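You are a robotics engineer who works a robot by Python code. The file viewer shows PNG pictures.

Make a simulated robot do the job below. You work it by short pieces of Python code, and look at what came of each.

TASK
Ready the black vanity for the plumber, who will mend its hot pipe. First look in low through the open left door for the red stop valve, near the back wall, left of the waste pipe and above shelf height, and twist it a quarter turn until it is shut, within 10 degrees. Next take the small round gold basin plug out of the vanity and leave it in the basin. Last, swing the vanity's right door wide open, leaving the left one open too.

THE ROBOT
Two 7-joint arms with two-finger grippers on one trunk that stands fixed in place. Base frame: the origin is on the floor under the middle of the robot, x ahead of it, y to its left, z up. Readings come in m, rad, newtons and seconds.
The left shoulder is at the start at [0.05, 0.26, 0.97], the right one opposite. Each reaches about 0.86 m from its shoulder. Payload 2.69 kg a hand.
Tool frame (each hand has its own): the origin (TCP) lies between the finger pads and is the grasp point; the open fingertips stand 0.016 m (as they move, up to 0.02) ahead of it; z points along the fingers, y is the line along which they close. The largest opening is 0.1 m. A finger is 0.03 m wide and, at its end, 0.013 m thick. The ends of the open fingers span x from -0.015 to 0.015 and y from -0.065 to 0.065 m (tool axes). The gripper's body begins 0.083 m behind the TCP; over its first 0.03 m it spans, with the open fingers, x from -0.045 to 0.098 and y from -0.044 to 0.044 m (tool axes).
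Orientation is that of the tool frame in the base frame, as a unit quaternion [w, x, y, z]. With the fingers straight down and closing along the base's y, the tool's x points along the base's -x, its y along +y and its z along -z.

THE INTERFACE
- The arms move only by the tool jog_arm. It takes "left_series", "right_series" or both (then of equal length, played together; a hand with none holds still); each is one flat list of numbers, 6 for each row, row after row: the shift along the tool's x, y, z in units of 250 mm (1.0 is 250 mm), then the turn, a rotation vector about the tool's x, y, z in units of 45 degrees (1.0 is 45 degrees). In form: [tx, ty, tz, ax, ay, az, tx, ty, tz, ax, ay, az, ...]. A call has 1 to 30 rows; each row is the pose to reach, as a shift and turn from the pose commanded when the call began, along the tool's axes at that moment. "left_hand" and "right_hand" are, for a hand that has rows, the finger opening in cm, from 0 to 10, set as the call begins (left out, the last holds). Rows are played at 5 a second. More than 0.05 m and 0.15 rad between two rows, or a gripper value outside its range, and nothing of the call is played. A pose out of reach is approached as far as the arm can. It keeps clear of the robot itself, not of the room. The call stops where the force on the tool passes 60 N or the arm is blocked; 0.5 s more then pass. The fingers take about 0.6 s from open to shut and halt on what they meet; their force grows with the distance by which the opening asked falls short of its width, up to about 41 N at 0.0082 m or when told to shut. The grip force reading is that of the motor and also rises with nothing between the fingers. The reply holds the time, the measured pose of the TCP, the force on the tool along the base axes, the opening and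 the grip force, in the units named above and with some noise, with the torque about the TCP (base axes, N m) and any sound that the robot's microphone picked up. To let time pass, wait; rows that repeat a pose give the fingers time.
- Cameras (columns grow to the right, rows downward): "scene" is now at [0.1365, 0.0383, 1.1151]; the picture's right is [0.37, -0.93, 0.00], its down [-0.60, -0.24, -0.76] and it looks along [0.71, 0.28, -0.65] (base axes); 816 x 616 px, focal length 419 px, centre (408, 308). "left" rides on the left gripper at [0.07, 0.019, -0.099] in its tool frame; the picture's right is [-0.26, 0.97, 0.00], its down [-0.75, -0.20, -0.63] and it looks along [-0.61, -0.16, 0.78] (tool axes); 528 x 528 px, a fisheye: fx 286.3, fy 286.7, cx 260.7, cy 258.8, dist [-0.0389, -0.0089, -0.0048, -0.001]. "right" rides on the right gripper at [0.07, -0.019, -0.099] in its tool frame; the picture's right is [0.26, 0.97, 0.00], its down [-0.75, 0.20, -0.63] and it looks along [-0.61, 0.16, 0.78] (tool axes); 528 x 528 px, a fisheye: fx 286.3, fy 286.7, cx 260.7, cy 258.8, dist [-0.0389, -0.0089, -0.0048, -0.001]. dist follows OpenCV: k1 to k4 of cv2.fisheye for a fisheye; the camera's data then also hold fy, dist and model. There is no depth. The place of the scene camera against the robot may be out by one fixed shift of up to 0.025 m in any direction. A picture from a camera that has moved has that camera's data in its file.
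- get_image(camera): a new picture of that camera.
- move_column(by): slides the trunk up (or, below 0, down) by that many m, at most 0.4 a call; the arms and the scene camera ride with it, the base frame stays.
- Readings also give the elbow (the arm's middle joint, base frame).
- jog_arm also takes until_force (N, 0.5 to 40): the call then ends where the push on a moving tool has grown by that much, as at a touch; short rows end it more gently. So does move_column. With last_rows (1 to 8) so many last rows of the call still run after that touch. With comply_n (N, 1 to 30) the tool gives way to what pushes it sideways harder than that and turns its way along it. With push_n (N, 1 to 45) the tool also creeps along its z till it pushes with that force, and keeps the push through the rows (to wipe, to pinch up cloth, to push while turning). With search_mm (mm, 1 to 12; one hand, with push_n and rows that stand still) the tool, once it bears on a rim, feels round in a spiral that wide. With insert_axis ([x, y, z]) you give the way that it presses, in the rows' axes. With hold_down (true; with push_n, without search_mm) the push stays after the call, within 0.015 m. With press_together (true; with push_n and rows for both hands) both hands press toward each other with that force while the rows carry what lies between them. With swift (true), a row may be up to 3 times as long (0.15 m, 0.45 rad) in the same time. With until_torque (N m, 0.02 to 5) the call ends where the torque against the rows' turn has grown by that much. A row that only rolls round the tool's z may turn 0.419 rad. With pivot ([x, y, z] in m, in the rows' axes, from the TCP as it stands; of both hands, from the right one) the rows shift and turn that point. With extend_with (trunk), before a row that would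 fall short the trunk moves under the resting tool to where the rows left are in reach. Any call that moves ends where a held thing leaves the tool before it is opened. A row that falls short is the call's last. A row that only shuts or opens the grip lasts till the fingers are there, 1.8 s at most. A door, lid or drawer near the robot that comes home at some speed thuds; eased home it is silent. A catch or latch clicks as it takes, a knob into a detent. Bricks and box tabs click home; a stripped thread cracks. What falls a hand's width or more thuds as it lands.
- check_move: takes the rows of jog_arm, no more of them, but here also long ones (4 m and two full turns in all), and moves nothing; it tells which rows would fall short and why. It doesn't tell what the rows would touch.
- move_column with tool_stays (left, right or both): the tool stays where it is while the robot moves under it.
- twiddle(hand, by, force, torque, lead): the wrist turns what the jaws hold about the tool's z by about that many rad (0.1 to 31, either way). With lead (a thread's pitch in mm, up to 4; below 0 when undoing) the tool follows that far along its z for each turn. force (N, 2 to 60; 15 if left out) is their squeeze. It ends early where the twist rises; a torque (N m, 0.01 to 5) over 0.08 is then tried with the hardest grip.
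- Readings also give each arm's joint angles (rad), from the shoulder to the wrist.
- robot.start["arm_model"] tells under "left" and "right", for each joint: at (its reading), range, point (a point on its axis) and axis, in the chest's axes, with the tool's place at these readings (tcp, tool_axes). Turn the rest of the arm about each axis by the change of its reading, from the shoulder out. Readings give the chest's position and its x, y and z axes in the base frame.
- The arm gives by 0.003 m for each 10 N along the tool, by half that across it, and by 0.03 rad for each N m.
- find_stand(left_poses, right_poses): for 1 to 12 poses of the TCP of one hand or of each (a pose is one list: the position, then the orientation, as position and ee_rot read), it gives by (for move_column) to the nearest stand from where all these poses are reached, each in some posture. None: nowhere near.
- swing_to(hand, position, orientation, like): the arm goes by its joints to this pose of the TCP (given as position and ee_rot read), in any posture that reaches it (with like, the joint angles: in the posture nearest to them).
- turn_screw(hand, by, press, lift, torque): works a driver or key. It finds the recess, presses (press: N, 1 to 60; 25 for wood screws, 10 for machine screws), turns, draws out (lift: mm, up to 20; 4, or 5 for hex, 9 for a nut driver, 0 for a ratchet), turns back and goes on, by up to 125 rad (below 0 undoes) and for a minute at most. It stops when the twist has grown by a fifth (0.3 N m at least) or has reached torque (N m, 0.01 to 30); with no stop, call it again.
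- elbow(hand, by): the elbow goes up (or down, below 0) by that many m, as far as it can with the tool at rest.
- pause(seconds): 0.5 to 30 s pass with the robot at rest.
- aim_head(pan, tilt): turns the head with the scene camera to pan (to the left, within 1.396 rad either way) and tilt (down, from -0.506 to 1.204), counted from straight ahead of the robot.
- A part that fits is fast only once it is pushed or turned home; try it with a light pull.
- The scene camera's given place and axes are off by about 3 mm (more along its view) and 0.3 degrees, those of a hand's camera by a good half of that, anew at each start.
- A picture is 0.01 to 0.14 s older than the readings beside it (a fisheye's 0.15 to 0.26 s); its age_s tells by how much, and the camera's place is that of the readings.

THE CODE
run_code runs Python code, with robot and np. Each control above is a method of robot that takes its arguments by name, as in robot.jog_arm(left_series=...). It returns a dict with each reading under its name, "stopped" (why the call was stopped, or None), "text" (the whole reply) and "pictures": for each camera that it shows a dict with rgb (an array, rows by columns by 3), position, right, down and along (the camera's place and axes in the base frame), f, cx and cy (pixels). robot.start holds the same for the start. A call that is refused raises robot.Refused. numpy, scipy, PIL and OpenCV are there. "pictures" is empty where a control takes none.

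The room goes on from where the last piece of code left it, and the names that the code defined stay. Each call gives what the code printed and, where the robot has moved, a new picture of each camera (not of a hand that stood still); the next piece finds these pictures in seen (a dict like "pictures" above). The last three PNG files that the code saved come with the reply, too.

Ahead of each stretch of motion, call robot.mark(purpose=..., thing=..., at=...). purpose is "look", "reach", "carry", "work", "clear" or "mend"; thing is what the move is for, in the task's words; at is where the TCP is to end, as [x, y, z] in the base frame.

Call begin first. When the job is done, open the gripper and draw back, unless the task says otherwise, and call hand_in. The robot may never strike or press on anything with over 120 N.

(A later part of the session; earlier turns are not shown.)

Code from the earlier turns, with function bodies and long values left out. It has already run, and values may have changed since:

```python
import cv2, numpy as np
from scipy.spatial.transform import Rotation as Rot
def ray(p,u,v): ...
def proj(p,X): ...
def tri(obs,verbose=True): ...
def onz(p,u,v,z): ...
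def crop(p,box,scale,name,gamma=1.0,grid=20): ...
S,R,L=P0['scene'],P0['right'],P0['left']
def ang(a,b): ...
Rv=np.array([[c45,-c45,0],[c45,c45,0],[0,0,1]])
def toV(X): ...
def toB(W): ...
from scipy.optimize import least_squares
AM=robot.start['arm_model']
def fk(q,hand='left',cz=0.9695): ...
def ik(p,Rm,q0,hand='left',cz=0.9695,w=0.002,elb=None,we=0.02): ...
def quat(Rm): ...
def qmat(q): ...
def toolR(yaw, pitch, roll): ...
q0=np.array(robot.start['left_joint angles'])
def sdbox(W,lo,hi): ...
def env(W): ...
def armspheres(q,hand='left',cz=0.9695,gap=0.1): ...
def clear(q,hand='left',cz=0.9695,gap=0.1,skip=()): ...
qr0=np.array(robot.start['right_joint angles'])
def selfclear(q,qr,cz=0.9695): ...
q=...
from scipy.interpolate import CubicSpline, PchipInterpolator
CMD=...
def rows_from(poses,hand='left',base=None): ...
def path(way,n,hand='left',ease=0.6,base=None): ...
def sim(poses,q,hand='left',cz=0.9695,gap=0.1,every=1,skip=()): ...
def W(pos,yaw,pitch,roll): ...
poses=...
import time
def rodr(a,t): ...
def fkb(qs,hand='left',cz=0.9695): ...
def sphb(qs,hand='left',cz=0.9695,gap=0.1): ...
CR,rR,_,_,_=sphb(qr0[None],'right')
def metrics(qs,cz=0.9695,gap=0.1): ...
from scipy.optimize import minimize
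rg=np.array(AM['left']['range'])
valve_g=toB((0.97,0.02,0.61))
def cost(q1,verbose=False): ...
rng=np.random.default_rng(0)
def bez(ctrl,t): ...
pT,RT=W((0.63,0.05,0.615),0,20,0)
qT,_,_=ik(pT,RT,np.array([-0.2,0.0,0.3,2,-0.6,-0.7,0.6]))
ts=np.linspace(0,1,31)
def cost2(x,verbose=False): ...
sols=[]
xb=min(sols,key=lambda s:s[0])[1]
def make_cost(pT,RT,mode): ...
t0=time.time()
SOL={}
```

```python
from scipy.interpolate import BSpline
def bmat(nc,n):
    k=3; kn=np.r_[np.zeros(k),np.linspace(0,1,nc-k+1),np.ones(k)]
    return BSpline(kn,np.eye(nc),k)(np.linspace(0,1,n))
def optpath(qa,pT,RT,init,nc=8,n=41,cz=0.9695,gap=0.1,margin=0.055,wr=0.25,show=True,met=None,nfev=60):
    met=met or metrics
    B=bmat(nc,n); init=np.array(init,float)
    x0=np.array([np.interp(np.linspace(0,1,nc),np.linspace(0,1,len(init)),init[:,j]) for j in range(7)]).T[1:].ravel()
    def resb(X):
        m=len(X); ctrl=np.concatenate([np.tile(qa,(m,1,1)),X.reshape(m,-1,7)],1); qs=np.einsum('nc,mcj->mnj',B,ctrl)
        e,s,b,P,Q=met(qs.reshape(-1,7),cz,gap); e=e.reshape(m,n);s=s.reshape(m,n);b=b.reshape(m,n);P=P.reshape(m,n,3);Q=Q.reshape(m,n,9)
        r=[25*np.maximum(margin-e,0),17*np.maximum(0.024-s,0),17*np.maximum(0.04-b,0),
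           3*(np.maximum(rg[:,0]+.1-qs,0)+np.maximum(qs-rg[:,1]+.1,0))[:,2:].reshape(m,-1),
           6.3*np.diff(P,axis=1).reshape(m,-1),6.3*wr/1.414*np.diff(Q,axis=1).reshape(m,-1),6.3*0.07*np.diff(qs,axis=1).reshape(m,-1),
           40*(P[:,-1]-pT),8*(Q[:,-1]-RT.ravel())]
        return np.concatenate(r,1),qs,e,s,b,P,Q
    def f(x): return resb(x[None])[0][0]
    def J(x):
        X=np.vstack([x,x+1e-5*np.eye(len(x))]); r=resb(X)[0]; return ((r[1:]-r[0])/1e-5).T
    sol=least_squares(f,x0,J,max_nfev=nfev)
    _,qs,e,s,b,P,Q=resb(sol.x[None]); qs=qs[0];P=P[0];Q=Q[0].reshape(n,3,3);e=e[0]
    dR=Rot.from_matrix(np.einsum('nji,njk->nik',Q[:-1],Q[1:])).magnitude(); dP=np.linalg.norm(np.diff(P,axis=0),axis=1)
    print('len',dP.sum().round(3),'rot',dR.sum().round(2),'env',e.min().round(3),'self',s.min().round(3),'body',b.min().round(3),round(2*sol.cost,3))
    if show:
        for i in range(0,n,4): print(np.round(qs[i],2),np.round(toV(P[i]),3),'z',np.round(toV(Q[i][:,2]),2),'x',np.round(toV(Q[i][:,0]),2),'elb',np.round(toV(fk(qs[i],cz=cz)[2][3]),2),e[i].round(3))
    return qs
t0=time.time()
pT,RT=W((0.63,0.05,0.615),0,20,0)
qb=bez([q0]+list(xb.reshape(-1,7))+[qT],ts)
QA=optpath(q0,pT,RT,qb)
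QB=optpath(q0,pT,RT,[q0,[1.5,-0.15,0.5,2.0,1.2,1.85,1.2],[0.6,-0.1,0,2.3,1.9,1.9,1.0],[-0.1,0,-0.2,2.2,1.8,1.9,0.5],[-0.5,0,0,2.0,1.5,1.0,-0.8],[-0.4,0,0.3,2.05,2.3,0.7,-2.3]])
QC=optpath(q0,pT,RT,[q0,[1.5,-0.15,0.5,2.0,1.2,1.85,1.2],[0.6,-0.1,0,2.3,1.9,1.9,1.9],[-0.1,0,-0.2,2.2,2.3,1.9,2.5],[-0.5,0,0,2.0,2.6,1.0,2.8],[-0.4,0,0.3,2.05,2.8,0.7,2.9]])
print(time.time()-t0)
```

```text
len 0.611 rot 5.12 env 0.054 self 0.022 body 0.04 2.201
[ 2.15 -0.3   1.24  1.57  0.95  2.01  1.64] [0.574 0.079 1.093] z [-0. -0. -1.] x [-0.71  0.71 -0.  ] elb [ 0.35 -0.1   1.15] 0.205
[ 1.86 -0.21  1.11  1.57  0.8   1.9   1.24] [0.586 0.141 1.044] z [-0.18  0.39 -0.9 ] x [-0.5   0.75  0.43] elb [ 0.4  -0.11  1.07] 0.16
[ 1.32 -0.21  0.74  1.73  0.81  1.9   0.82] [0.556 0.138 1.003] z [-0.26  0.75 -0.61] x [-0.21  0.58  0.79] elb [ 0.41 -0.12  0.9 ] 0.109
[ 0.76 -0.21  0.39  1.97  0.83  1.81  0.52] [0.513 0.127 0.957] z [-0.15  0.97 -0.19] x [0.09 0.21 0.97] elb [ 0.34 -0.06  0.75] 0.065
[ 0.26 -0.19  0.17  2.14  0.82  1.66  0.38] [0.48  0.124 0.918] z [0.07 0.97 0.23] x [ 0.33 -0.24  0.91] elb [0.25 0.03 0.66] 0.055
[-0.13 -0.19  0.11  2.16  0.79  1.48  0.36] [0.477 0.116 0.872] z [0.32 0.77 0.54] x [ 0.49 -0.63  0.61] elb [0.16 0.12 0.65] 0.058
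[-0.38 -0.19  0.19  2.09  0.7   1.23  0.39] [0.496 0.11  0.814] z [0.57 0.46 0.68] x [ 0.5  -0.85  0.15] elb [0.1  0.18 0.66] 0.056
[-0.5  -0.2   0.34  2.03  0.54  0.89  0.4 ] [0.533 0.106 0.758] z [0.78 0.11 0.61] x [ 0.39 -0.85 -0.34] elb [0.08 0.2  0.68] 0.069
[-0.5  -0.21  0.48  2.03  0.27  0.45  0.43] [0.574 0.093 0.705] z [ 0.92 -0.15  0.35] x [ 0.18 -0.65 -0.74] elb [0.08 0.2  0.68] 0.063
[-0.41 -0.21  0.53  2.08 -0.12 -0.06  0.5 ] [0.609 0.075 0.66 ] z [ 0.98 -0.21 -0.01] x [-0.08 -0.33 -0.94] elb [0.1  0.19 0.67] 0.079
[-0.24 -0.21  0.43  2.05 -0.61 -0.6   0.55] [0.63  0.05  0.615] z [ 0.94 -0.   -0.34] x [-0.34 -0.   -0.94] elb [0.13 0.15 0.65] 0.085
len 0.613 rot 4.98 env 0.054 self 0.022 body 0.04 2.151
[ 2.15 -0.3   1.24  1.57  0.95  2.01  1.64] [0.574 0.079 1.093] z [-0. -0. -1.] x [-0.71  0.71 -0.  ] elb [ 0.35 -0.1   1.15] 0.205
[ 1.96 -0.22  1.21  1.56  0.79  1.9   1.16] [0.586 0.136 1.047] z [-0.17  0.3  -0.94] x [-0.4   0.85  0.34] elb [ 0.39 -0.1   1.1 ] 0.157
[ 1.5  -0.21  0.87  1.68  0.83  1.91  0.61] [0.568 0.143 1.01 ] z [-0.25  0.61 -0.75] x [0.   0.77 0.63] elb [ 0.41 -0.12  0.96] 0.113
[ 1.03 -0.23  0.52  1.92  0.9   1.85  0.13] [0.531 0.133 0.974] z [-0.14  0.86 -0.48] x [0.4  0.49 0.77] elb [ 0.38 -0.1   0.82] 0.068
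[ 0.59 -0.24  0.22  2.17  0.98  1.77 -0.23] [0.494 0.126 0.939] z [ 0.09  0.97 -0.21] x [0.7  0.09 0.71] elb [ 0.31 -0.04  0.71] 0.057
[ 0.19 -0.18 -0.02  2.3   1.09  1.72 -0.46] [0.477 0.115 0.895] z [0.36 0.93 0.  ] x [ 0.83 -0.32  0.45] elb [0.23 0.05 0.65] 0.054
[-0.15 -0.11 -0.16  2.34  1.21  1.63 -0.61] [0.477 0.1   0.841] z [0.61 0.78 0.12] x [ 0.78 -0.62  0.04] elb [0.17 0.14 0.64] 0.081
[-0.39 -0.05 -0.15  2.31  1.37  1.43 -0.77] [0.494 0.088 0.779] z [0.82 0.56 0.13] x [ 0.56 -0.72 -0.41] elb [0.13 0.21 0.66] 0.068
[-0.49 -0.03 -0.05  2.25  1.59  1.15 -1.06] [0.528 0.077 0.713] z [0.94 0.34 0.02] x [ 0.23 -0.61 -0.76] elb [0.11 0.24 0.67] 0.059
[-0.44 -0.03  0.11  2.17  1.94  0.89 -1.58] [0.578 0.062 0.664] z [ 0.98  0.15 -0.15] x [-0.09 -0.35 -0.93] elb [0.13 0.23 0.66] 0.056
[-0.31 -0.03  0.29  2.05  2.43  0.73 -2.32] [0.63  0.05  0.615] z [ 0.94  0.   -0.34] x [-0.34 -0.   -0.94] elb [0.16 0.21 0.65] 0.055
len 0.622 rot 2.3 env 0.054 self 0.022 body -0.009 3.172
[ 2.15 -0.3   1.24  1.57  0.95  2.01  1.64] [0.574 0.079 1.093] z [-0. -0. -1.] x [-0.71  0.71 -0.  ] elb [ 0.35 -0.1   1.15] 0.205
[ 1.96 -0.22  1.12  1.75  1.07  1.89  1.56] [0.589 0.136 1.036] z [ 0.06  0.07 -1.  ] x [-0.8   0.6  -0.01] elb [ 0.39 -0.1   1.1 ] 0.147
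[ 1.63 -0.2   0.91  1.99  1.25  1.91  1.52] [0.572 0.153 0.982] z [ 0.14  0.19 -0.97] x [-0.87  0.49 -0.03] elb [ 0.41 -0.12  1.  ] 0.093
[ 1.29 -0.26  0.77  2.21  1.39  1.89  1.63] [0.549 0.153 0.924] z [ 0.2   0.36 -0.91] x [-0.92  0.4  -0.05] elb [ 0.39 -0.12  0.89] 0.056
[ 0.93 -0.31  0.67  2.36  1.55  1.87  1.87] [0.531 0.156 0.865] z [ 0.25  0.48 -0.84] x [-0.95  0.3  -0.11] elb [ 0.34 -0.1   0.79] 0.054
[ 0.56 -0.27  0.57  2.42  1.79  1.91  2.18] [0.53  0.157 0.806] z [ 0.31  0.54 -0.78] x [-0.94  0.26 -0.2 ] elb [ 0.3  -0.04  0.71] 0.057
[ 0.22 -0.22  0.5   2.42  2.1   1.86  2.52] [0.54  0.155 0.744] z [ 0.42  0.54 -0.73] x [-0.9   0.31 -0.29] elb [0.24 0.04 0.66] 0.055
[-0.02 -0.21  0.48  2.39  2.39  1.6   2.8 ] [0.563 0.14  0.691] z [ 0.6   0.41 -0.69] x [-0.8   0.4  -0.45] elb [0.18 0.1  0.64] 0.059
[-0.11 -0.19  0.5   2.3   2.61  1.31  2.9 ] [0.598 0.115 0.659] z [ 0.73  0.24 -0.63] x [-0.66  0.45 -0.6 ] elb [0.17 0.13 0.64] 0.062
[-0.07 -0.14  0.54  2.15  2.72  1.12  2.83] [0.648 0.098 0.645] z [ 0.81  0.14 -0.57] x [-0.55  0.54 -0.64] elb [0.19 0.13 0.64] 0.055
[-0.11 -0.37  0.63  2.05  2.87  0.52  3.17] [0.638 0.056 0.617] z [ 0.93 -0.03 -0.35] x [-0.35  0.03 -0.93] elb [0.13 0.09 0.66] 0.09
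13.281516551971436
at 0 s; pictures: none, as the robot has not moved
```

```python
def resample(qs,cz=0.9695,dp=0.04,dr=0.135,hand='left',n=None):
    f=CubicSpline(np.linspace(0,1,len(qs)),qs); tt=np.linspace(0,1,400); P,Q,_=fkb(f(tt),hand,cz)
    dR=Rot.from_matrix(np.einsum('nji,njk->nik',Q[:-1],Q[1:])).magnitude(); dP=np.linalg.norm(np.diff(P,axis=0),axis=1)
    s=np.r_[0,np.cumsum(np.maximum(dP/dp,dR/dr))]; n=n or int(np.ceil(s[-1]))
    tk=np.interp(np.arange(1,n+1)/n*s[-1],s,tt); P,Q,_=fkb(f(tk),hand,cz)
    return [(P[i],Rot.from_matrix(Q[i]).as_matrix()) for i in range(n)]
PA=resample(QA,dr=0.142)
print(len(PA)); qe=sim(PA,q0,every=2,gap=0.06)
print(robot.check_move(left_series=rows_from(PA[:30]))['text'])
print(robot.check_move(left_series=rows_from(PA[::-2][::-1]))['text'])
```

```text
37
0 [0.584 0.104 1.078] q [ 2.11 -0.26  1.26  1.55  0.88  1.95  1.54] e 0.0 elb [ 0.36 -0.09  1.14] [(0.191, 'counter', 'finger'), (0.244, 'ldoor', 'upper')] 0.026
2 [0.588 0.136 1.051] q [ 2.02 -0.25  1.28  1.55  0.73  1.84  1.39] e 0.0 elb [ 0.38 -0.1   1.12] [(0.165, 'counter', 'finger'), (0.24, 'ldoor', 'upper')] 0.02
4 [0.577 0.145 1.029] q [ 1.9  -0.32  1.29  1.62  0.6   1.73  1.28] e 0.0 elb [ 0.37 -0.12  1.08] [(0.143, 'counter', 'finger'), (0.227, 'ldoor', 'finger')] -0.007
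6 [0.559 0.139 1.006] q [ 1.64 -0.4   1.15  1.72  0.58  1.68  1.11] e 0.0 elb [ 0.36 -0.15  1.  ] [(0.121, 'counter', 'finger'), (0.213, 'ldoor', 'finger')] -0.006
8 [0.537 0.131 0.981] q [ 1.23 -0.4   0.82  1.84  0.67  1.7   0.86] e 0.0 elb [ 0.35 -0.14  0.88] [(0.099, 'counter', 'finger'), (0.165, 'rdoor', 'fore')] 0.087
10 [0.515 0.127 0.958] q [ 0.89 -0.4   0.59  1.96  0.71  1.66  0.7 ] e 0.0 elb [ 0.31 -0.11  0.79] [(0.077, 'counter', 'fore'), (0.132, 'rdoor', 'fore')] 0.131
12 [0.494 0.126 0.938] q [ 0.58 -0.4   0.42  2.07  0.72  1.59  0.59] e 0.0 elb [ 0.26 -0.07  0.72] [(0.055, 'counter', 'fore'), (0.11, 'rdoor', 'fore')] 0.154
14 [0.48  0.124 0.919] q [ 0.31 -0.4   0.31  2.14  0.71  1.51  0.54] e 0.0 elb [ 0.21 -0.02  0.68] [(0.068, 'counter', 'body'), (0.11, 'rdoor', 'fore')] 0.176
16 [0.475 0.121 0.896] q [ 0.08 -0.4   0.25  2.17  0.69  1.42  0.52] e 0.0 elb [0.16 0.03 0.67] [(0.055, 'counter', 'cam'), (0.131, 'rdoor', 'cam')] 0.217
18 [0.478 0.116 0.869] q [-0.11 -0.39  0.24  2.16  0.66  1.33  0.51] e 0.0 elb [0.12 0.07 0.66] [(0.058, 'counter', 'cam'), (0.117, 'rdoor', 'cam')] 0.254
20 [0.486 0.112 0.838] q [-0.26 -0.35  0.25  2.12  0.63  1.24  0.5 ] e 0.0 elb [0.1  0.12 0.66] [(0.069, 'counter', 'finger'), (0.115, 'ldoor', 'upper')] 0.298
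22 [0.5   0.11  0.807] q [-0.38 -0.29  0.27  2.08  0.6   1.13  0.48] e 0.0 elb [0.08 0.16 0.67] [(0.062, 'counter', 'finger'), (0.102, 'ldoor', 'upper')] 0.327
24 [0.519 0.108 0.776] q [-0.46 -0.23  0.31  2.05  0.57  1.    0.43] e 0.0 elb [0.08 0.19 0.67] [(0.065, 'counter', 'finger'), (0.09, 'ldoor', 'upper')] 0.346
26 [0.541 0.104 0.747] q [-0.52 -0.17  0.35  2.03  0.55  0.82  0.36] e 0.0 elb [0.08 0.22 0.68] [(0.059, 'counter', 'finger'), (0.074, 'ldoor', 'fore')] 0.351
28 [0.565 0.097 0.717] q [-0.54 -0.13  0.39  2.03  0.53  0.6   0.27] e 0.0 elb [0.09 0.23 0.68] [(0.055, 'ldoor', 'fore'), (0.063, 'counter', 'finger')] 0.354
30 [0.586 0.088 0.69 ] q [-0.52 -0.13  0.45  2.05  0.5   0.32  0.16] e 0.0 elb [0.09 0.23 0.68] [(0.052, 'ldoor', 'fore'), (0.086, 'counter', 'finger')] 0.353
32 [0.606 0.077 0.665] q [-0.43 -0.21  0.53  2.08  0.39 -0.    0.03] e 0.0 elb [0.09 0.19 0.67] [(0.077, 'ldoor', 'fore'), (0.117, 'counter', 'finger')] 0.347
34 [0.621 0.067 0.639] q [-0.25 -0.36  0.64  2.09  0.16 -0.29 -0.09] e 0.0 elb [0.1  0.12 0.66] [(0.114, 'ldoor', 'upper'), (0.122, 'rdoor', 'finger')] 0.331
36 [0.63  0.05  0.615] q [-0.13 -0.4   0.6   2.05 -0.41 -0.49  0.17] e 0.0 elb [0.12 0.08 0.66] [(0.105, 'rdoor', 'finger'), (0.121, 'counter', 'body')] 0.32
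rows 30 max step [0.031 0.138]
left hand would fall short: row 11, 12, 13, 14, 15, 16, 17, 18, 19, 20, 21, 22, 23, 24, 25, 26, 27, 28, 29, 30 (row 11: the arm would meet the robot's body; short by 0.006 m and 0.052 rad; another posture of the arm reaches the last pose; with extend_with the robot looks for a place from which the rows are in reach)
rows 19 max step [0.042 0.277]
left hand would fall short: row 6, 7, 8, 9, 10, 11, 12, 13, 14, 15, 16, 17, 18, 19 (row 6: the arm would meet the robot's body; short by 0.006 m and 0.052 rad; another posture of the arm reaches the last pose; with extend_with the robot looks for a place from which the rows are in reach)
at 0 s; pictures: scene
```

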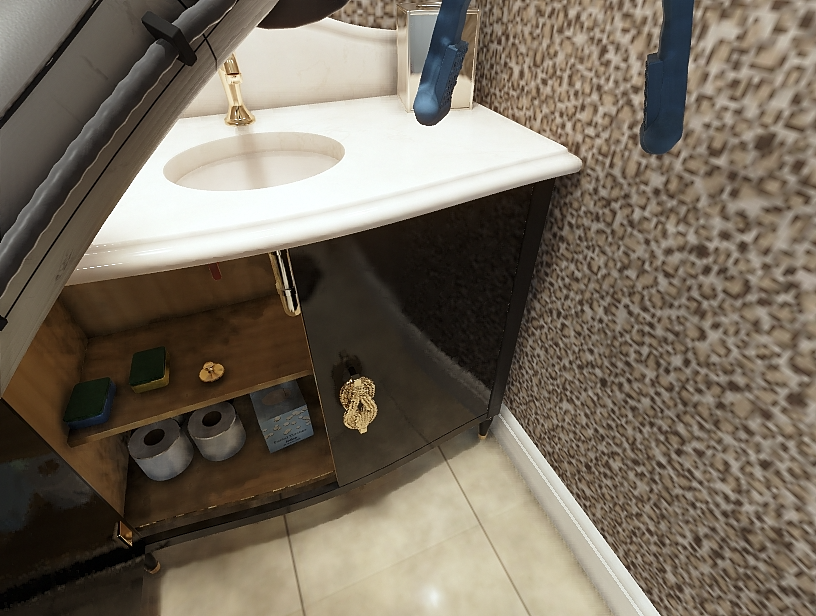

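```python
pr,Rr_=CMD['right']
for d in [(0.0,-0.10,0.0),(0.02,-0.15,0.0),(0.0,-0.05,0.08)]:
    pp=path([(pr+np.array(d),Rr_)],8,'right'); pp=pp+[pp[-1]]*22
    print(d,robot.check_move(left_series=rows_from(PA[:30]),right_series=rows_from(pp,'right'))['text'])
PB=resample(QB,dr=0.142);PC=resample(QC,dr=0.142)
print(robot.check_move(left_series=rows_from(PB[:30]))['text'])
print(robot.check_move(left_series=rows_from(PC[:30]))['text'])
```

```text
rows 30 max step [0.031 0.138]
rows 30 max step [0.016 0.   ]
(0.0, -0.1, 0.0) left hand would fall short: row 11, 14, 23 (row 11: the arm would meet the robot's body; short by 0.015 m and 0.122 rad; another posture of the arm reaches the last pose; with extend_with the robot looks for a place from which the rows are in reach)
rows 30 max step [0.031 0.138]
rows 30 max step [0.025 0.   ]
(0.02, -0.15, 0.0) left hand would fall short: row 11, 14, 23 (row 11: the arm would meet the robot's body; short by 0.015 m and 0.122 rad; another posture of the arm reaches the last pose; with extend_with the robot looks for a place from which the rows are in reach)
rows 30 max step [0.031 0.138]
rows 30 max step [0.016 0.   ]
(0.0, -0.05, 0.08) left hand would fall short: row 11, 14, 23 (row 11: the arm would meet the robot's body; short by 0.015 m and 0.122 rad; another posture of the arm reaches the last pose; with extend_with the robot looks for a place from which the rows are in reach)
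rows 30 max step [0.027 0.138]
left hand would fall short: row 13, 14, 15, 16, 17, 18, 19, 20, 21, 22, 23, 24, 25, 26, 27, 28, 29, 30 (row 13: joint 2, 3 at its end (1 is at the shoulder); short by 0.014 m and 0.14 rad; another posture of the arm reaches the last pose; with extend_with the robot looks for a place from which the rows are in reach)
rows 19 max step [0.04  0.142]
left hand would fall short: row 7, 8, 9, 10, 11, 12, 13, 14, 15, 16, 17, 18, 19 (row 7: the arm would meet the robot's body; short by 0.004 m and 0.017 rad; another posture of the arm reaches the last pose; with extend_with the robot looks for a place from which the rows are in reach)
at 0 s; pictures: scene
```

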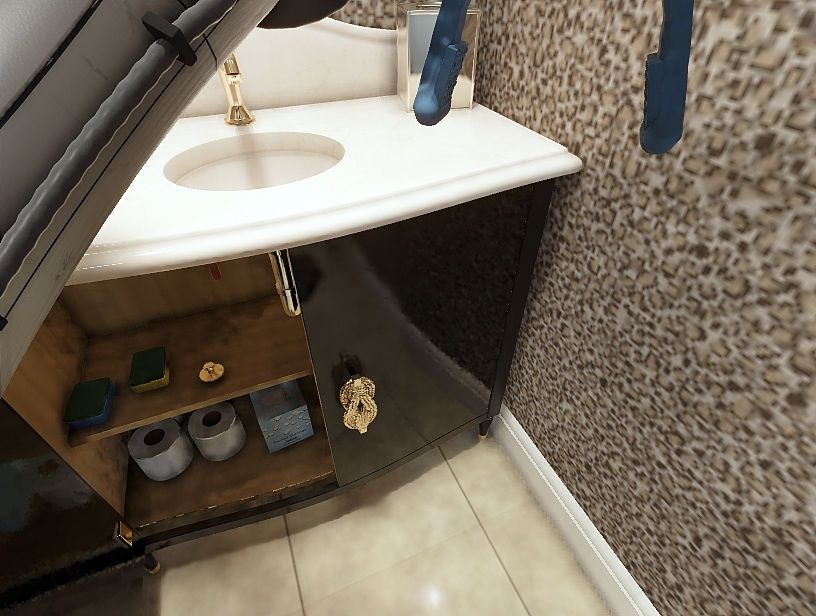

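```python
def optlegs(qa,pT,RT,init,npl=25,cz=0.9695,gap=0.1,margin=0.06,wr=0.25,show=True,smar=0.05):
    init=np.array(init,float); nl=len(init); n=nl*npl+1
    B=np.array([np.interp(np.linspace(0,nl,n),np.arange(nl+1),np.eye(nl+1)[j]) for j in range(nl+1)]).T
    sm=np.minimum(smar,0.024+0.003*np.arange(n))
    def resb(X):
        m=len(X); ctrl=np.concatenate([np.tile(qa,(m,1,1)),X.reshape(m,-1,7)],1); qs=np.einsum('nc,mcj->mnj',B,ctrl)
        e,s,b,P,Q=metrics(qs.reshape(-1,7),cz,gap); e=e.reshape(m,n);s=s.reshape(m,n);b=b.reshape(m,n);P=P.reshape(m,n,3);Q=Q.reshape(m,n,9)
        step=np.sqrt((np.diff(P,axis=1)**2).sum(-1)+(wr/1.414)**2*(np.diff(Q,axis=1)**2).sum(-1)+0.07**2*(np.diff(qs,axis=1)**2).sum(-1)+1e-10)
        r=[25*np.maximum(margin-e,0),20*np.maximum(sm-s,0),17*np.maximum(0.05-b,0),
           3*(np.maximum(rg[:,0]+.12-qs,0)+np.maximum(qs-rg[:,1]+.12,0))[:,npl::npl].reshape(m,-1)*4,
           1.3*np.sqrt(step),40*(P[:,-1]-pT),8*(Q[:,-1]-RT.ravel())]
        return np.concatenate(r,1),qs,e,s,b,P,Q
    def f(x): return resb(x[None])[0][0]
    def J(x):
        X=np.vstack([x,x+1e-5*np.eye(len(x))]); r=resb(X)[0]; return ((r[1:]-r[0])/1e-5).T
    sol=least_squares(f,init.ravel(),J,max_nfev=80)
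    _,qs,e,s,b,P,Q=resb(sol.x[None]); qs=qs[0];P=P[0];Q=Q[0].reshape(n,3,3);e=e[0];s=s[0]
    dR=Rot.from_matrix(np.einsum('nji,njk->nik',Q[:-1],Q[1:])).magnitude(); dP=np.linalg.norm(np.diff(P,axis=0),axis=1)
    print('len',dP.sum().round(3),'rot',dR.sum().round(2),'env',e.min().round(3),'self',s.min().round(3),'body',b.min().round(3),round(2*sol.cost,3))
    if show:
        for i in range(0,n,5): print(np.round(qs[i],2),np.round(toV(P[i]),3),'z',np.round(toV(Q[i][:,2]),2),'elb',np.round(toV(fk(qs[i],cz=cz)[2][3]),2),e[i].round(3),s[i].round(3))
    return sol.x.reshape(-1,7)
L1=optlegs(q0,pT,RT,[[-0.3,0,-0.2,2.2,0.8,1.5,0.3],qT])
L2=optlegs(q0,pT,RT,[[0.03,0.3,-0.75,2.35,-1.38,-1.8,0.51],qT])
L3=optlegs(q0,pT,RT,[[-0.3,0.3,-0.6,2.3,0,0,0.51],qT])
```

```text
len 1.198 rot 5.8 env 0.04 self 0.002 body 0.035 6.206
[ 2.15 -0.3   1.24  1.57  0.95  2.01  1.64] [0.574 0.079 1.093] z [-0. -0. -1.] elb [ 0.35 -0.1   1.15] 0.205 0.025
[ 1.61 -0.25  0.93  1.74  0.81  1.6   1.31] [0.588 0.186 1.044] z [-0.05  0.72 -0.69] elb [ 0.4  -0.13  0.99] 0.144 0.028
[ 1.07 -0.19  0.62  1.91  0.68  1.2   0.97] [0.573 0.19  1.094] z [-0.03  0.99  0.11] elb [ 0.39 -0.1   0.83] 0.083 0.144
[ 0.53 -0.14  0.31  2.08  0.54  0.79  0.63] [0.565 0.059 1.106] z [0.22 0.56 0.8 ] elb [ 0.32 -0.01  0.7 ] 0.052 0.172
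[-0.01 -0.08 -0.    2.25  0.4   0.38  0.3 ] [ 0.514 -0.103  0.991] z [ 0.52 -0.22  0.83] elb [0.21 0.12 0.64] 0.062 0.108
[-0.56 -0.02 -0.32  2.42  0.26 -0.02 -0.04] [ 0.373 -0.175  0.818] z [ 0.52 -0.8   0.29] elb [0.1  0.25 0.68] 0.059 0.184
[-0.52 -0.03 -0.19  2.35  0.07 -0.16  0.13] [ 0.418 -0.169  0.765] z [ 0.59 -0.8   0.12] elb [0.11 0.24 0.67] 0.059 0.243
[-0.49 -0.03 -0.07  2.29 -0.12 -0.29  0.3 ] [ 0.471 -0.143  0.713] z [ 0.69 -0.72 -0.05] elb [0.11 0.24 0.67] 0.059 0.291
[-0.45 -0.04  0.05  2.23 -0.31 -0.43  0.47] [ 0.527 -0.093  0.668] z [ 0.81 -0.55 -0.2 ] elb [0.12 0.23 0.66] 0.059 0.329
[-0.41 -0.04  0.17  2.16 -0.51 -0.56  0.64] [ 0.576 -0.024  0.635] z [ 0.9  -0.31 -0.3 ] elb [0.13 0.22 0.66] 0.04 0.353
[-0.38 -0.05  0.3   2.1  -0.7  -0.69  0.81] [0.612 0.059 0.615] z [ 0.94 -0.01 -0.34] elb [0.14 0.22 0.66] 0.057 0.351
len 1.56 rot 6.75 env 0.04 self 0.008 body 0.025 6.309
[ 2.15 -0.3   1.24  1.57  0.95  2.01  1.64] [0.574 0.079 1.093] z [-0. -0. -1.] elb [ 0.35 -0.1   1.15] 0.205 0.025
[ 1.7  -0.23  0.87  1.74  0.37  1.23  1.42] [0.539 0.252 1.182] z [-0.17  0.96 -0.24] elb [ 0.4  -0.12  1.02] 0.189 0.019
[ 1.24 -0.15  0.49  1.91 -0.22  0.45  1.21] [0.538 0.099 1.333] z [-0.03  0.53  0.85] elb [ 0.42 -0.1   0.88] 0.112 0.108
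[ 0.79 -0.07  0.12  2.07 -0.81 -0.34  0.99] [ 0.607 -0.102  1.216] z [ 0.59 -0.08  0.81] elb [ 0.38 -0.04  0.75] 0.106 0.099
[ 0.34  0.01 -0.26  2.24 -1.39 -1.12  0.77] [ 0.575 -0.093  0.995] z [0.92 0.12 0.36] elb [0.31 0.06 0.66] 0.051 0.086
[-0.12  0.09 -0.64  2.41 -1.98 -1.9   0.55] [0.414 0.046 0.846] z [0.79 0.61 0.09] elb [0.22 0.18 0.64] 0.062 0.195
[-0.16  0.07 -0.45  2.35 -1.72 -1.67  0.6 ] [0.475 0.021 0.817] z [0.88 0.48 0.06] elb [0.2  0.18 0.64] 0.059 0.207
[-0.2   0.04 -0.26  2.28 -1.46 -1.44  0.64] [0.529 0.007 0.77 ] z [ 0.94  0.34 -0.05] elb [0.19 0.19 0.64] 0.057 0.233
[-0.24  0.01 -0.08  2.21 -1.2  -1.2   0.69] [0.572 0.008 0.714] z [ 0.96  0.22 -0.18] elb [0.18 0.19 0.64] 0.054 0.271
[-0.29 -0.02  0.11  2.15 -0.94 -0.97  0.74] [0.602 0.024 0.66 ] z [ 0.95  0.1  -0.29] elb [0.16 0.2  0.65] 0.058 0.319
[-0.33 -0.05  0.3   2.08 -0.68 -0.74  0.78] [0.622 0.055 0.617] z [ 0.93  0.01 -0.36] elb [0.15 0.2  0.65] 0.061 0.347
len 1.243 rot 5.71 env 0.044 self 0.002 body 0.032 6.179
[ 2.15 -0.3   1.24  1.57  0.95  2.01  1.64] [0.574 0.079 1.093] z [-0. -0. -1.] elb [ 0.35 -0.1   1.15] 0.205 0.025
[ 1.6  -0.25  0.93  1.74  0.59  1.57  1.47] [0.555 0.203 1.07 ] z [-0.22  0.81 -0.55] elb [ 0.4  -0.13  0.99] 0.168 0.03
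[ 1.05 -0.19  0.62  1.91  0.22  1.12  1.3 ] [0.524 0.161 1.154] z [-0.28  0.86  0.44] elb [ 0.39 -0.09  0.82] 0.079 0.148
[ 0.49 -0.14  0.31  2.09 -0.15  0.68  1.13] [ 0.525 -0.02   1.133] z [0.04 0.17 0.98] elb [ 0.31 -0.    0.69] 0.046 0.152
[-0.06 -0.08 -0.01  2.26 -0.51  0.23  0.96] [ 0.491 -0.157  0.962] z [ 0.44 -0.51  0.74] elb [0.2  0.13 0.64] 0.066 0.089
[-0.61 -0.03 -0.32  2.43 -0.88 -0.22  0.79] [ 0.392 -0.154  0.776] z [ 0.66 -0.74  0.1 ] elb [0.09 0.26 0.69] 0.059 0.239
[-0.57 -0.03 -0.19  2.36 -0.84 -0.31  0.79] [ 0.446 -0.13   0.737] z [ 0.76 -0.65 -0.  ] elb [0.1  0.25 0.68] 0.059 0.274
[-0.52 -0.04 -0.07  2.3  -0.8  -0.41  0.8 ] [ 0.498 -0.096  0.701] z [ 0.85 -0.52 -0.09] elb [0.11 0.24 0.67] 0.059 0.306
[-0.47 -0.04  0.05  2.23 -0.76 -0.5   0.8 ] [ 0.545 -0.051  0.67 ] z [ 0.92 -0.36 -0.18] elb [0.12 0.23 0.67] 0.059 0.336
[-0.42 -0.04  0.18  2.16 -0.73 -0.6   0.8 ] [0.585 0.002 0.642] z [ 0.95 -0.19 -0.26] elb [0.13 0.22 0.66] 0.046 0.353
[-0.37 -0.05  0.3   2.09 -0.69 -0.69  0.8 ] [0.615 0.06  0.616] z [ 0.94 -0.01 -0.34] elb [0.14 0.21 0.65] 0.058 0.35
at 0 s; pictures: none, as the robot has not moved
```

```python
def lin(qa,qb,cz=0.9695,gap=0.1,n=11):
    qs=qa+np.linspace(0,1,n)[:,None]*(qb-qa); e,s,b,P,Q=metrics(qs,cz,gap)
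    for i in range(n): print(np.round(qs[i],2),np.round(toV(P[i]),3),'z',np.round(toV(Q[i][:,2]),2),'elb',np.round(toV(fk(qs[i],cz=cz)[2][3]),2),e[i].round(3),s[i].round(3),b[i].round(3))
qs1=np.array([0.72,-0.08,0.27,2.03,0.83,1.78,0.5]); lin(q0,qs1)
QA2=optpath(qs1,pT,RT,QA[12:],margin=0.06)
```

```text
[ 2.15 -0.3   1.24  1.57  0.95  2.01  1.64] [0.574 0.079 1.093] z [-0. -0. -1.] elb [ 0.35 -0.1   1.15] 0.205 0.025 0.07
[ 2.01 -0.28  1.15  1.62  0.94  1.99  1.53] [0.576 0.099 1.067] z [-0.04  0.12 -0.99] elb [ 0.37 -0.11  1.11] 0.183 0.011 0.076
[ 1.87 -0.26  1.05  1.66  0.93  1.96  1.41] [0.574 0.117 1.047] z [-0.07  0.25 -0.97] elb [ 0.39 -0.12  1.07] 0.163 0.008 0.08
[ 1.72 -0.24  0.95  1.71  0.92  1.94  1.3 ] [0.568 0.133 1.031] z [-0.11  0.38 -0.92] elb [ 0.4  -0.12  1.03] 0.149 0.014 0.082
[ 1.58 -0.22  0.85  1.75  0.9   1.92  1.18] [0.561 0.146 1.02 ] z [-0.14  0.51 -0.85] elb [ 0.41 -0.12  0.99] 0.143 0.041 0.084
[ 1.44 -0.19  0.76  1.8   0.89  1.9   1.07] [0.552 0.155 1.013] z [-0.17  0.62 -0.76] elb [ 0.41 -0.12  0.94] 0.132 0.078 0.086
[ 1.29 -0.17  0.66  1.85  0.88  1.87  0.96] [0.542 0.159 1.009] z [-0.19  0.73 -0.65] elb [ 0.41 -0.11  0.9 ] 0.11 0.11 0.088
[ 1.15 -0.15  0.56  1.89  0.87  1.85  0.84] [0.532 0.159 1.005] z [-0.19  0.83 -0.53] elb [ 0.41 -0.09  0.85] 0.094 0.133 0.089
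[ 1.01 -0.12  0.46  1.94  0.85  1.83  0.73] [0.522 0.155 1.002] z [-0.19  0.9  -0.39] elb [ 0.4  -0.08  0.81] 0.083 0.147 0.09
[ 0.86 -0.1   0.37  1.98  0.84  1.8   0.61] [0.512 0.148 0.998] z [-0.17  0.96 -0.24] elb [ 0.39 -0.06  0.77] 0.076 0.151 0.092
[ 0.72 -0.08  0.27  2.03  0.83  1.78  0.5 ] [0.501 0.138 0.992] z [-0.13  0.99 -0.09] elb [ 0.37 -0.03  0.73] 0.074 0.148 0.092
len 0.443 rot 3.56 env 0.06 self 0.148 body 0.04 1.053
[ 0.72 -0.08  0.27  2.03  0.83  1.78  0.5 ] [0.501 0.138 0.992] z [-0.13  0.99 -0.09] x [-0.04  0.09  1.  ] elb [ 0.37 -0.03  0.73] 0.074
[ 0.39 -0.15  0.21  2.13  0.8   1.65  0.46] [0.484 0.133 0.953] z [-0.01  0.98  0.2 ] x [ 0.17 -0.2   0.97] elb [0.29 0.02 0.67] 0.06
[ 0.06 -0.18  0.16  2.18  0.77  1.54  0.45] [0.472 0.128 0.912] z [0.14 0.88 0.45] x [ 0.33 -0.48  0.82] elb [0.21 0.08 0.65] 0.062
[-0.2  -0.19  0.16  2.16  0.72  1.44  0.46] [0.472 0.123 0.87 ] z [0.31 0.71 0.63] x [ 0.45 -0.7   0.56] elb [0.15 0.14 0.65] 0.064
[-0.37 -0.19  0.2   2.1   0.66  1.3   0.45] [0.484 0.118 0.827] z [0.49 0.49 0.72] x [ 0.5  -0.84  0.23] elb [0.11 0.18 0.66] 0.06
[-0.47 -0.2   0.28  2.05  0.57  1.09  0.44] [0.507 0.112 0.786] z [0.66 0.25 0.71] x [ 0.46 -0.88 -0.12] elb [0.08 0.2  0.67] 0.067
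[-0.52 -0.21  0.38  2.02  0.44  0.83  0.44] [0.535 0.104 0.747] z [0.8  0.03 0.6 ] x [ 0.36 -0.82 -0.45] elb [0.07 0.21 0.68] 0.068
[-0.52 -0.21  0.47  2.03  0.26  0.52  0.46] [0.565 0.097 0.712] z [ 0.9  -0.15  0.4 ] x [ 0.21 -0.67 -0.71] elb [0.07 0.21 0.68] 0.062
[-0.48 -0.21  0.53  2.07  0.02  0.16  0.5 ] [0.592 0.086 0.678] z [ 0.96 -0.22  0.15] x [ 0.03 -0.45 -0.89] elb [0.08 0.2  0.67] 0.071
[-0.38 -0.21  0.51  2.1  -0.29 -0.22  0.54] [0.615 0.069 0.647] z [ 0.98 -0.17 -0.12] x [-0.16 -0.22 -0.96] elb [0.1  0.18 0.66] 0.087
[-0.24 -0.21  0.42  2.05 -0.61 -0.6   0.55] [0.63  0.05  0.615] z [ 0.94 -0.   -0.34] x [-0.34 -0.   -0.94] elb [0.13 0.15 0.65] 0.085
at 0 s; pictures: none, as the robot has not moved
```

```python
qs1=np.array([0.70,0.05,0.13,2.05,0.87,1.8,0.42]); lin(q0,qs1,n=9)
ST={}
def upd(r,hand='left',cmd=None,quiet=False):
    global cz,q
    ST.update({k:v for k,v in r.items() if k!='pictures'})
    q=np.array(ST['left_joint angles']); cz=ST.get('chest position',[0,0,0.9695])[2]
    meas=(np.array(ST[hand+'_position']),qmat(ST[hand+'_ee_rot']))
    CMD[hand]=cmd if (cmd is not None and not r.get('stopped') and np.linalg.norm(cmd[0]-meas[0])<0.006) else meas
    if not quiet:
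        print(r['text']); print('TCP(V)',toV(meas[0]),'z',toV(meas[1][:,2]),'x',toV(meas[1][:,0]),'elbow(V)',toV(ST[hand+'_elbow']))
P,Q,_=fk(qs1)
e,s,b,_,_=metrics(q0+np.linspace(0,1,30)[:,None]*(qs1-q0)); assert e.min()>0.05
robot.mark(purpose='look',thing='red stop valve',at=[float(x) for x in pT])
r=robot.swing_to(hand='left',position=[float(x) for x in P],orientation=quat(Q),like=[float(x) for x in qs1])
upd(r,cmd=(P,qmat(quat(Q))))
```

```text
[ 2.15 -0.3   1.24  1.57  0.95  2.01  1.64] [0.574 0.079 1.093] z [-0. -0. -1.] elb [ 0.35 -0.1   1.15] 0.205 0.025 0.07
[ 1.97 -0.26  1.1   1.63  0.94  1.98  1.49] [0.576 0.11  1.064] z [-0.04  0.15 -0.99] elb [ 0.38 -0.11  1.1 ] 0.18 0.012 0.08
[ 1.79 -0.22  0.97  1.69  0.93  1.96  1.34] [0.571 0.137 1.044] z [-0.08  0.32 -0.95] elb [ 0.4  -0.11  1.05] 0.16 0.018 0.084
[ 1.61 -0.17  0.83  1.75  0.92  1.93  1.18] [0.561 0.157 1.033] z [-0.12  0.48 -0.87] elb [ 0.42 -0.11  1.  ] 0.153 0.047 0.089
[ 1.43 -0.13  0.69  1.81  0.91  1.91  1.03] [0.549 0.169 1.029] z [-0.15  0.64 -0.75] elb [ 0.43 -0.1   0.94] 0.12 0.093 0.092
[ 1.25 -0.08  0.55  1.87  0.9   1.88  0.88] [0.536 0.171 1.028] z [-0.17  0.78 -0.6 ] elb [ 0.43 -0.09  0.88] 0.095 0.131 0.096
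[ 1.06 -0.04  0.41  1.93  0.89  1.85  0.73] [0.523 0.165 1.028] z [-0.16  0.89 -0.42] elb [ 0.43 -0.07  0.83] 0.081 0.151 0.099
[0.88 0.01 0.27 1.99 0.88 1.83 0.57] [0.51  0.15  1.025] z [-0.13  0.97 -0.22] elb [ 0.41 -0.04  0.77] 0.076 0.15 0.102
[0.7  0.05 0.13 2.05 0.87 1.8  0.42] [0.497 0.131 1.017] z [-0.08  1.   -0.  ] elb [0.39 0.   0.73] 0.079 0.134 0.106
Traceback (most recent call last):
  File "code17", line 15, in <module>
    r=robot.swing_to(hand='left',position=[float(x) for x in P],orientation=quat(Q),like=[float(x) for x in qs1])
Refused: it found no way there; nothing moved
at 0 s; pictures: scene
```

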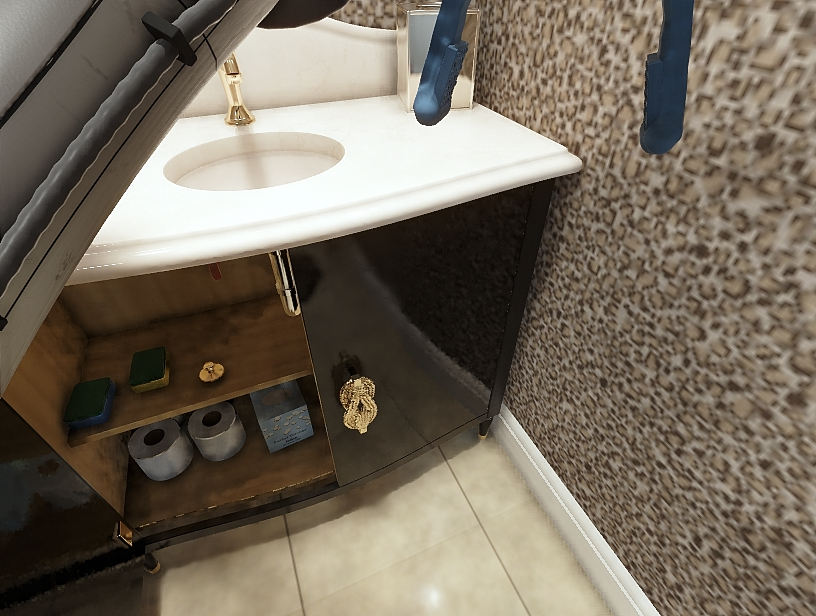

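```python
print('wall',toV(onz(S,494,440,0)),toV(onz(S,615,612,0)))
pp=path([(pr+np.array([0.0,-0.13,0.0]),Rr_)],6,'right')
sim(pp,qr0,'right',every=5)
rows=rows_from(pp,'right'); ck=robot.check_move(right_series=rows); print(ck['text'])
assert 'fall short' not in ck['text'] or 'no row' in ck['text']
robot.mark(purpose='clear',thing='room for the left arm to reach the red stop valve',at=[float(x) for x in pp[-1][0]])
r=robot.jog_arm(right_series=rows); upd(r,'right',cmd=pp[-1])
qr0=np.array(ST['right_joint angles']); CR,rR,_,_,_=sphb(qr0[None],'right')
robot.mark(purpose='look',thing='red stop valve',at=[float(x) for x in pT])
r=robot.swing_to(hand='left',position=[float(x) for x in P],orientation=quat(Q),like=[float(x) for x in qs1])
upd(r,cmd=(P,qmat(quat(Q))))
```

```text
wall [ 0.6645 -0.5831  0.    ] [ 0.1908 -0.5978  0.    ]
0 [ 0.3   -0.226  1.059] q [ 2.07 -0.01 -1.24  1.33 -1.13  1.97 -1.63] e 0.0 elb [ 0.07 -0.41  1.13] [(0.294, 'counter', 'finger'), (0.345, 'rdoor', 'finger')] 
5 [ 0.218 -0.308  1.059] q [ 2.04  0.32 -1.22  1.61 -1.06  2.01 -1.65] e 0.0 elb [-0.01 -0.48  1.12] [(0.367, 'counter', 'finger'), (0.415, 'rdoor', 'finger')] 
rows 6 max step [0.028 0.   ]
every row is in reach
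time_s: 1.7
left_position: [0.3489, 0.4613, 1.0932]
left_ee_rot: [0.0, -0.001, 1.0, 0.0]
left_wrist_force: [0.3, -0.7, 0.1]
left_wrist_torque: [0.0, -0.04, 0.03]
left_finger_gap: 0.0999
left_grip_force: 0.0
left_joint angles: [2.154, -0.305, 1.244, 1.571, 0.953, 2.009, 1.641]
left_elbow: [0.3158, 0.1801, 1.1533]
right_position: [0.3713, -0.0645, 1.0569]
right_ee_rot: [0.0, -0.001, 1.0, 0.001]
right_wrist_force: [-0.4, 0.3, 0.4]
right_wrist_torque: [0.0, 0.03, -0.05]
right_finger_gap: 0.1
right_grip_force: 0.0
right_joint angles: [2.271, 0.372, -1.52, 1.625, -0.885, 1.812, -1.785]
right_elbow: [0.2889, -0.3608, 1.1738]
right joints allow a turn about the tool's z of: [5.411, -1.222]
trunk travel left (down, up): [-0.028, 0.295]
chest position: [0.0005, -0.0002, 0.97]
chest axes: [[1.0, 0.0, 0.0], [0.0, 1.0, -0.0001], [0.0, 0.0001, 1.0]]
head pan, tilt: [0.379, 0.705]
TCP(V) [ 0.2169 -0.3082  1.0569] z [ 0.0014  0.0014 -1.    ] x [-0.7085  0.7057 -0.    ] elbow(V) [-0.0508 -0.4594  1.1738]
Traceback (most recent call last):
  File "code18", line 11, in <module>
    r=robot.swing_to(hand='left',position=[float(x) for x in P],orientation=quat(Q),like=[float(x) for x in qs1])
Refused: it found no way there; nothing moved
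at 2 s; pictures: scene, right
```

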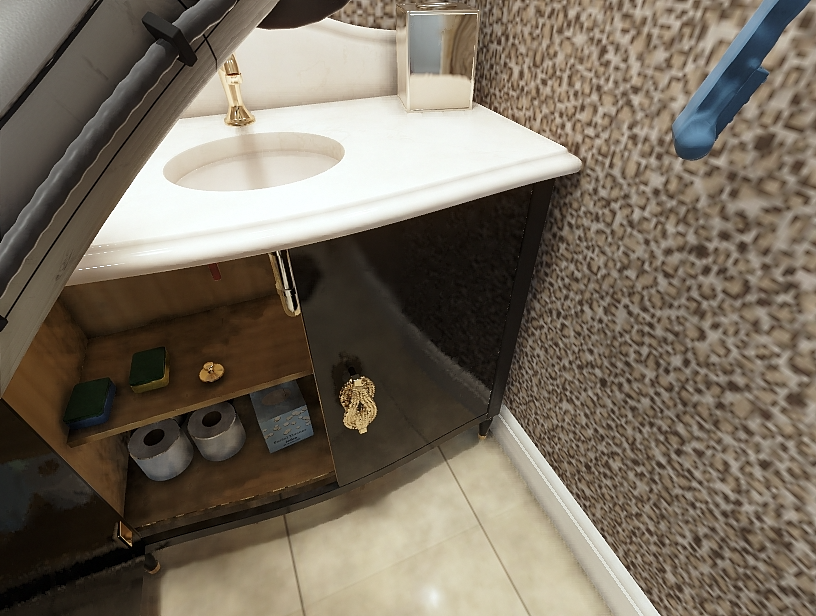

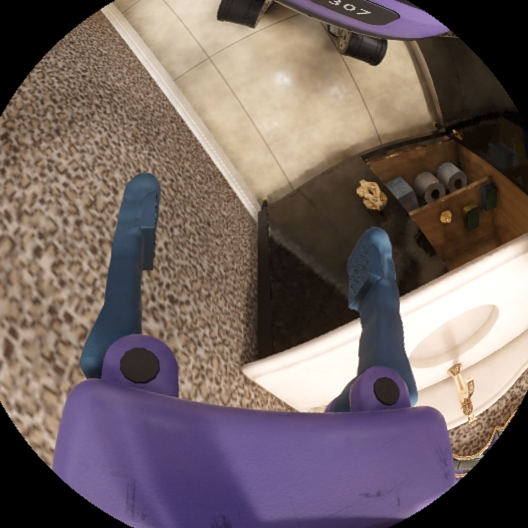

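```python
P1=dict(seen)
for nm,PP in (('A',PA[:30]),('B',PB[:30]),('C',PC)):
    print(nm,robot.check_move(left_series=rows_from(PP))['text'])
print(robot.find_stand(left_poses=[[float(x) for x in P]+quat(Q)])['text'])
PL=resample(q0+np.linspace(0,1,9)[:,None]*(qs1-q0))
print(robot.check_move(left_series=rows_from(PL))['text'])
print(robot.check_move(left_series=rows_from(PL[-1:]))['text'])
print(robot.check_move(left_series=rows_from([(pT,RT)]))['text'])
print(robot.check_move(left_series=rows_from(poses))['text'])
```

```text
rows 30 max step [0.031 0.138]
A left hand would fall short: row 11, 14, 23 (row 11: the arm would meet the robot's body; short by 0.015 m and 0.122 rad; another posture of the arm reaches the last pose; with extend_with the robot looks for a place from which the rows are in reach)
rows 30 max step [0.027 0.138]
B left hand would fall short: row 12, 23 (row 12: the arm would meet the robot's body; short by 0.005 m and 0.035 rad; another posture of the arm reaches the last pose; with extend_with the robot looks for a place from which the rows are in reach)
rows 19 max step [0.04  0.142]
C left hand would fall short: row 7, 8, 9, 10, 11, 12, 13, 14, 15, 16, 17, 18, 19 (row 7: the arm would meet the robot's body; short by 0.011 m and 0.035 rad; another posture of the arm reaches the last pose; with extend_with the robot looks for a place from which the rows are in reach)
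by: 0.0
rows 13 max step [0.036 0.13 ]
left hand would fall short: row 12 (row 12: the arm would meet the robot's body; short by 0.008 m and 0.087 rad; another posture of the arm reaches the last pose; with extend_with the robot looks for a place from which the rows are in reach)
rows 1 max step [0.119 1.659]
every row is in reach
rows 1 max step [0.483 1.424]
left hand would fall short: row 1 (row 1: joint 2, 5 at its end (1 is at the shoulder); short by 0.139 m and 0.401 rad; another posture of the arm reaches the last pose; with extend_with the robot looks for a place from which the rows are in reach)
rows 22 max step [0.041 0.148]
left hand would fall short: row 5, 6, 7, 8, 9, 10, 11, 12, 13, 14, 15, 16, 17, 18, 19, 20, 21, 22 (row 5: the arm would meet the robot's body; short by 0.03 m and 0.035 rad; another posture of the arm reaches the last pose; with extend_with the robot looks for a place from which the rows are in reach)
at 2 s; pictures: scene
```

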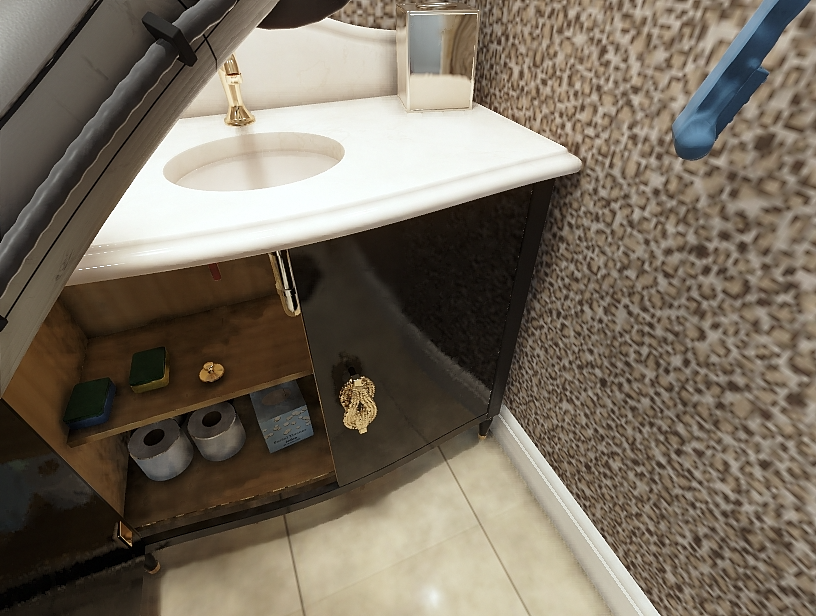

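```python
cands={}
for nm,qe_ in dict(a=qs1,b=np.array([0.45,0.0,0.1,2.12,0.82,1.65,0.42]),c=np.array([0.3,0.0,0.05,2.15,0.8,1.6,0.4])).items():
    P,Q,_=fk(qe_); Q=qmat(quat(Q))
    n=int(np.ceil(Rot.from_matrix(CMD['left'][1].T@Q).magnitude()/0.135))
    pp=path([(P,Q)],n,ease=0.1); cands[nm]=pp
    print(nm,robot.check_move(left_series=rows_from(pp))['text'])
    sim(pp,q0,every=3)
```

```text
rows 13 max step [0.01  0.135]
a every row is in reach
0 [0.567 0.083 1.088] q [ 2.12 -0.33  1.24  1.57  0.87  1.99  1.59] e 0.0 elb [ 0.35 -0.1   1.14] [(0.202, 'counter', 'finger'), (0.246, 'ldoor', 'upper')] 0.129
3 [0.55  0.095 1.071] q [ 1.93 -0.4   1.15  1.61  0.68  1.91  1.4 ] e 0.0 elb [ 0.34 -0.13  1.09] [(0.191, 'counter', 'finger'), (0.242, 'ldoor', 'upper')] 0.095
6 [0.532 0.107 1.052] q [ 1.54 -0.4   0.83  1.72  0.64  1.84  1.09] e 0.0 elb [ 0.36 -0.15  0.97] [(0.178, 'counter', 'finger'), (0.226, 'ldoor', 'upper')] 0.108
9 [0.514 0.119 1.034] q [ 1.18 -0.4   0.61  1.88  0.61  1.67  0.89] e 0.0 elb [ 0.34 -0.14  0.87] [(0.136, 'counter', 'fore'), (0.187, 'rdoor', 'fore')] 0.172
12 [0.497 0.131 1.017] q [ 0.84 -0.4   0.46  2.05  0.61  1.47  0.78] e 0.0 elb [ 0.3  -0.11  0.78] [(0.106, 'counter', 'fore'), (0.158, 'rdoor', 'fore')] 0.218
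rows 15 max step [0.01  0.139]
b left hand would fall short: row 13, 14, 15 (row 13: the arm would meet the robot's body; short by 0.004 m and 0.052 rad; another posture of the arm reaches the last pose; with extend_with the robot looks for a place from which the rows are in reach)
0 [0.568 0.082 1.087] q [ 2.12 -0.33  1.24  1.57  0.87  1.99  1.59] e 0.0 elb [ 0.35 -0.1   1.14] [(0.201, 'counter', 'finger'), (0.246, 'ldoor', 'upper')] 0.128
3 [0.551 0.09  1.068] q [ 1.92 -0.4   1.14  1.6   0.69  1.92  1.41] e 0.0 elb [ 0.34 -0.14  1.08] [(0.188, 'counter', 'finger'), (0.242, 'ldoor', 'upper')] 0.095
6 [0.534 0.098 1.047] q [ 1.52 -0.4   0.83  1.7   0.63  1.86  1.1 ] e 0.0 elb [ 0.36 -0.15  0.97] [(0.171, 'counter', 'finger'), (0.225, 'ldoor', 'upper')] 0.111
9 [0.516 0.107 1.026] q [ 1.14 -0.4   0.6   1.85  0.6   1.7   0.89] e 0.0 elb [ 0.34 -0.14  0.86] [(0.125, 'counter', 'fore'), (0.179, 'rdoor', 'fore')] 0.179
12 [0.499 0.115 1.006] q [ 0.78 -0.4   0.44  2.01  0.58  1.51  0.77] e 0.0 elb [ 0.29 -0.1   0.76] [(0.09, 'counter', 'fore'), (0.143, 'rdoor', 'fore')] 0.224
14 [0.489 0.12  0.994] q [ 0.55 -0.4   0.37  2.12  0.57  1.38  0.74] e 0.0 elb [ 0.26 -0.06  0.72] [(0.072, 'counter', 'fore'), (0.126, 'rdoor', 'fore')] 0.248
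rows 16 max step [0.01  0.142]
c left hand would fall short: row 13 (row 13: the arm would meet the robot's body; short by 0.008 m and 0.122 rad; another posture of the arm reaches the last pose; with extend_with the robot looks for a place from which the rows are in reach)
0 [0.568 0.081 1.087] q [ 2.12 -0.33  1.24  1.57  0.87  1.99  1.59] e 0.0 elb [ 0.35 -0.1   1.14] [(0.201, 'counter', 'finger'), (0.246, 'ldoor', 'upper')] 0.128
3 [0.551 0.086 1.066] q [ 1.89 -0.4   1.13  1.59  0.69  1.94  1.4 ] e 0.0 elb [ 0.35 -0.14  1.08] [(0.186, 'counter', 'finger'), (0.241, 'ldoor', 'upper')] 0.094
6 [0.534 0.092 1.043] q [ 1.49 -0.4   0.81  1.69  0.64  1.88  1.09] e 0.0 elb [ 0.36 -0.15  0.96] [(0.167, 'counter', 'finger'), (0.224, 'ldoor', 'upper')] 0.115
9 [0.516 0.097 1.02 ] q [ 1.1  -0.4   0.57  1.83  0.6   1.73  0.87] e 0.0 elb [ 0.33 -0.14  0.85] [(0.119, 'counter', 'fore'), (0.172, 'rdoor', 'fore')] 0.183
12 [0.499 0.103 0.998] q [ 0.73 -0.4   0.41  2.    0.58  1.53  0.76] e 0.0 elb [ 0.29 -0.09  0.75] [(0.083, 'counter', 'fore'), (0.135, 'rdoor', 'fore')] 0.227
15 [0.483 0.108 0.978] q [ 0.37 -0.4   0.3   2.15  0.55  1.34  0.73] e 0.0 elb [ 0.22 -0.03  0.69] [(0.073, 'counter', 'fore'), (0.117, 'rdoor', 'fore')] 0.261
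at 2 s; pictures: scene
```

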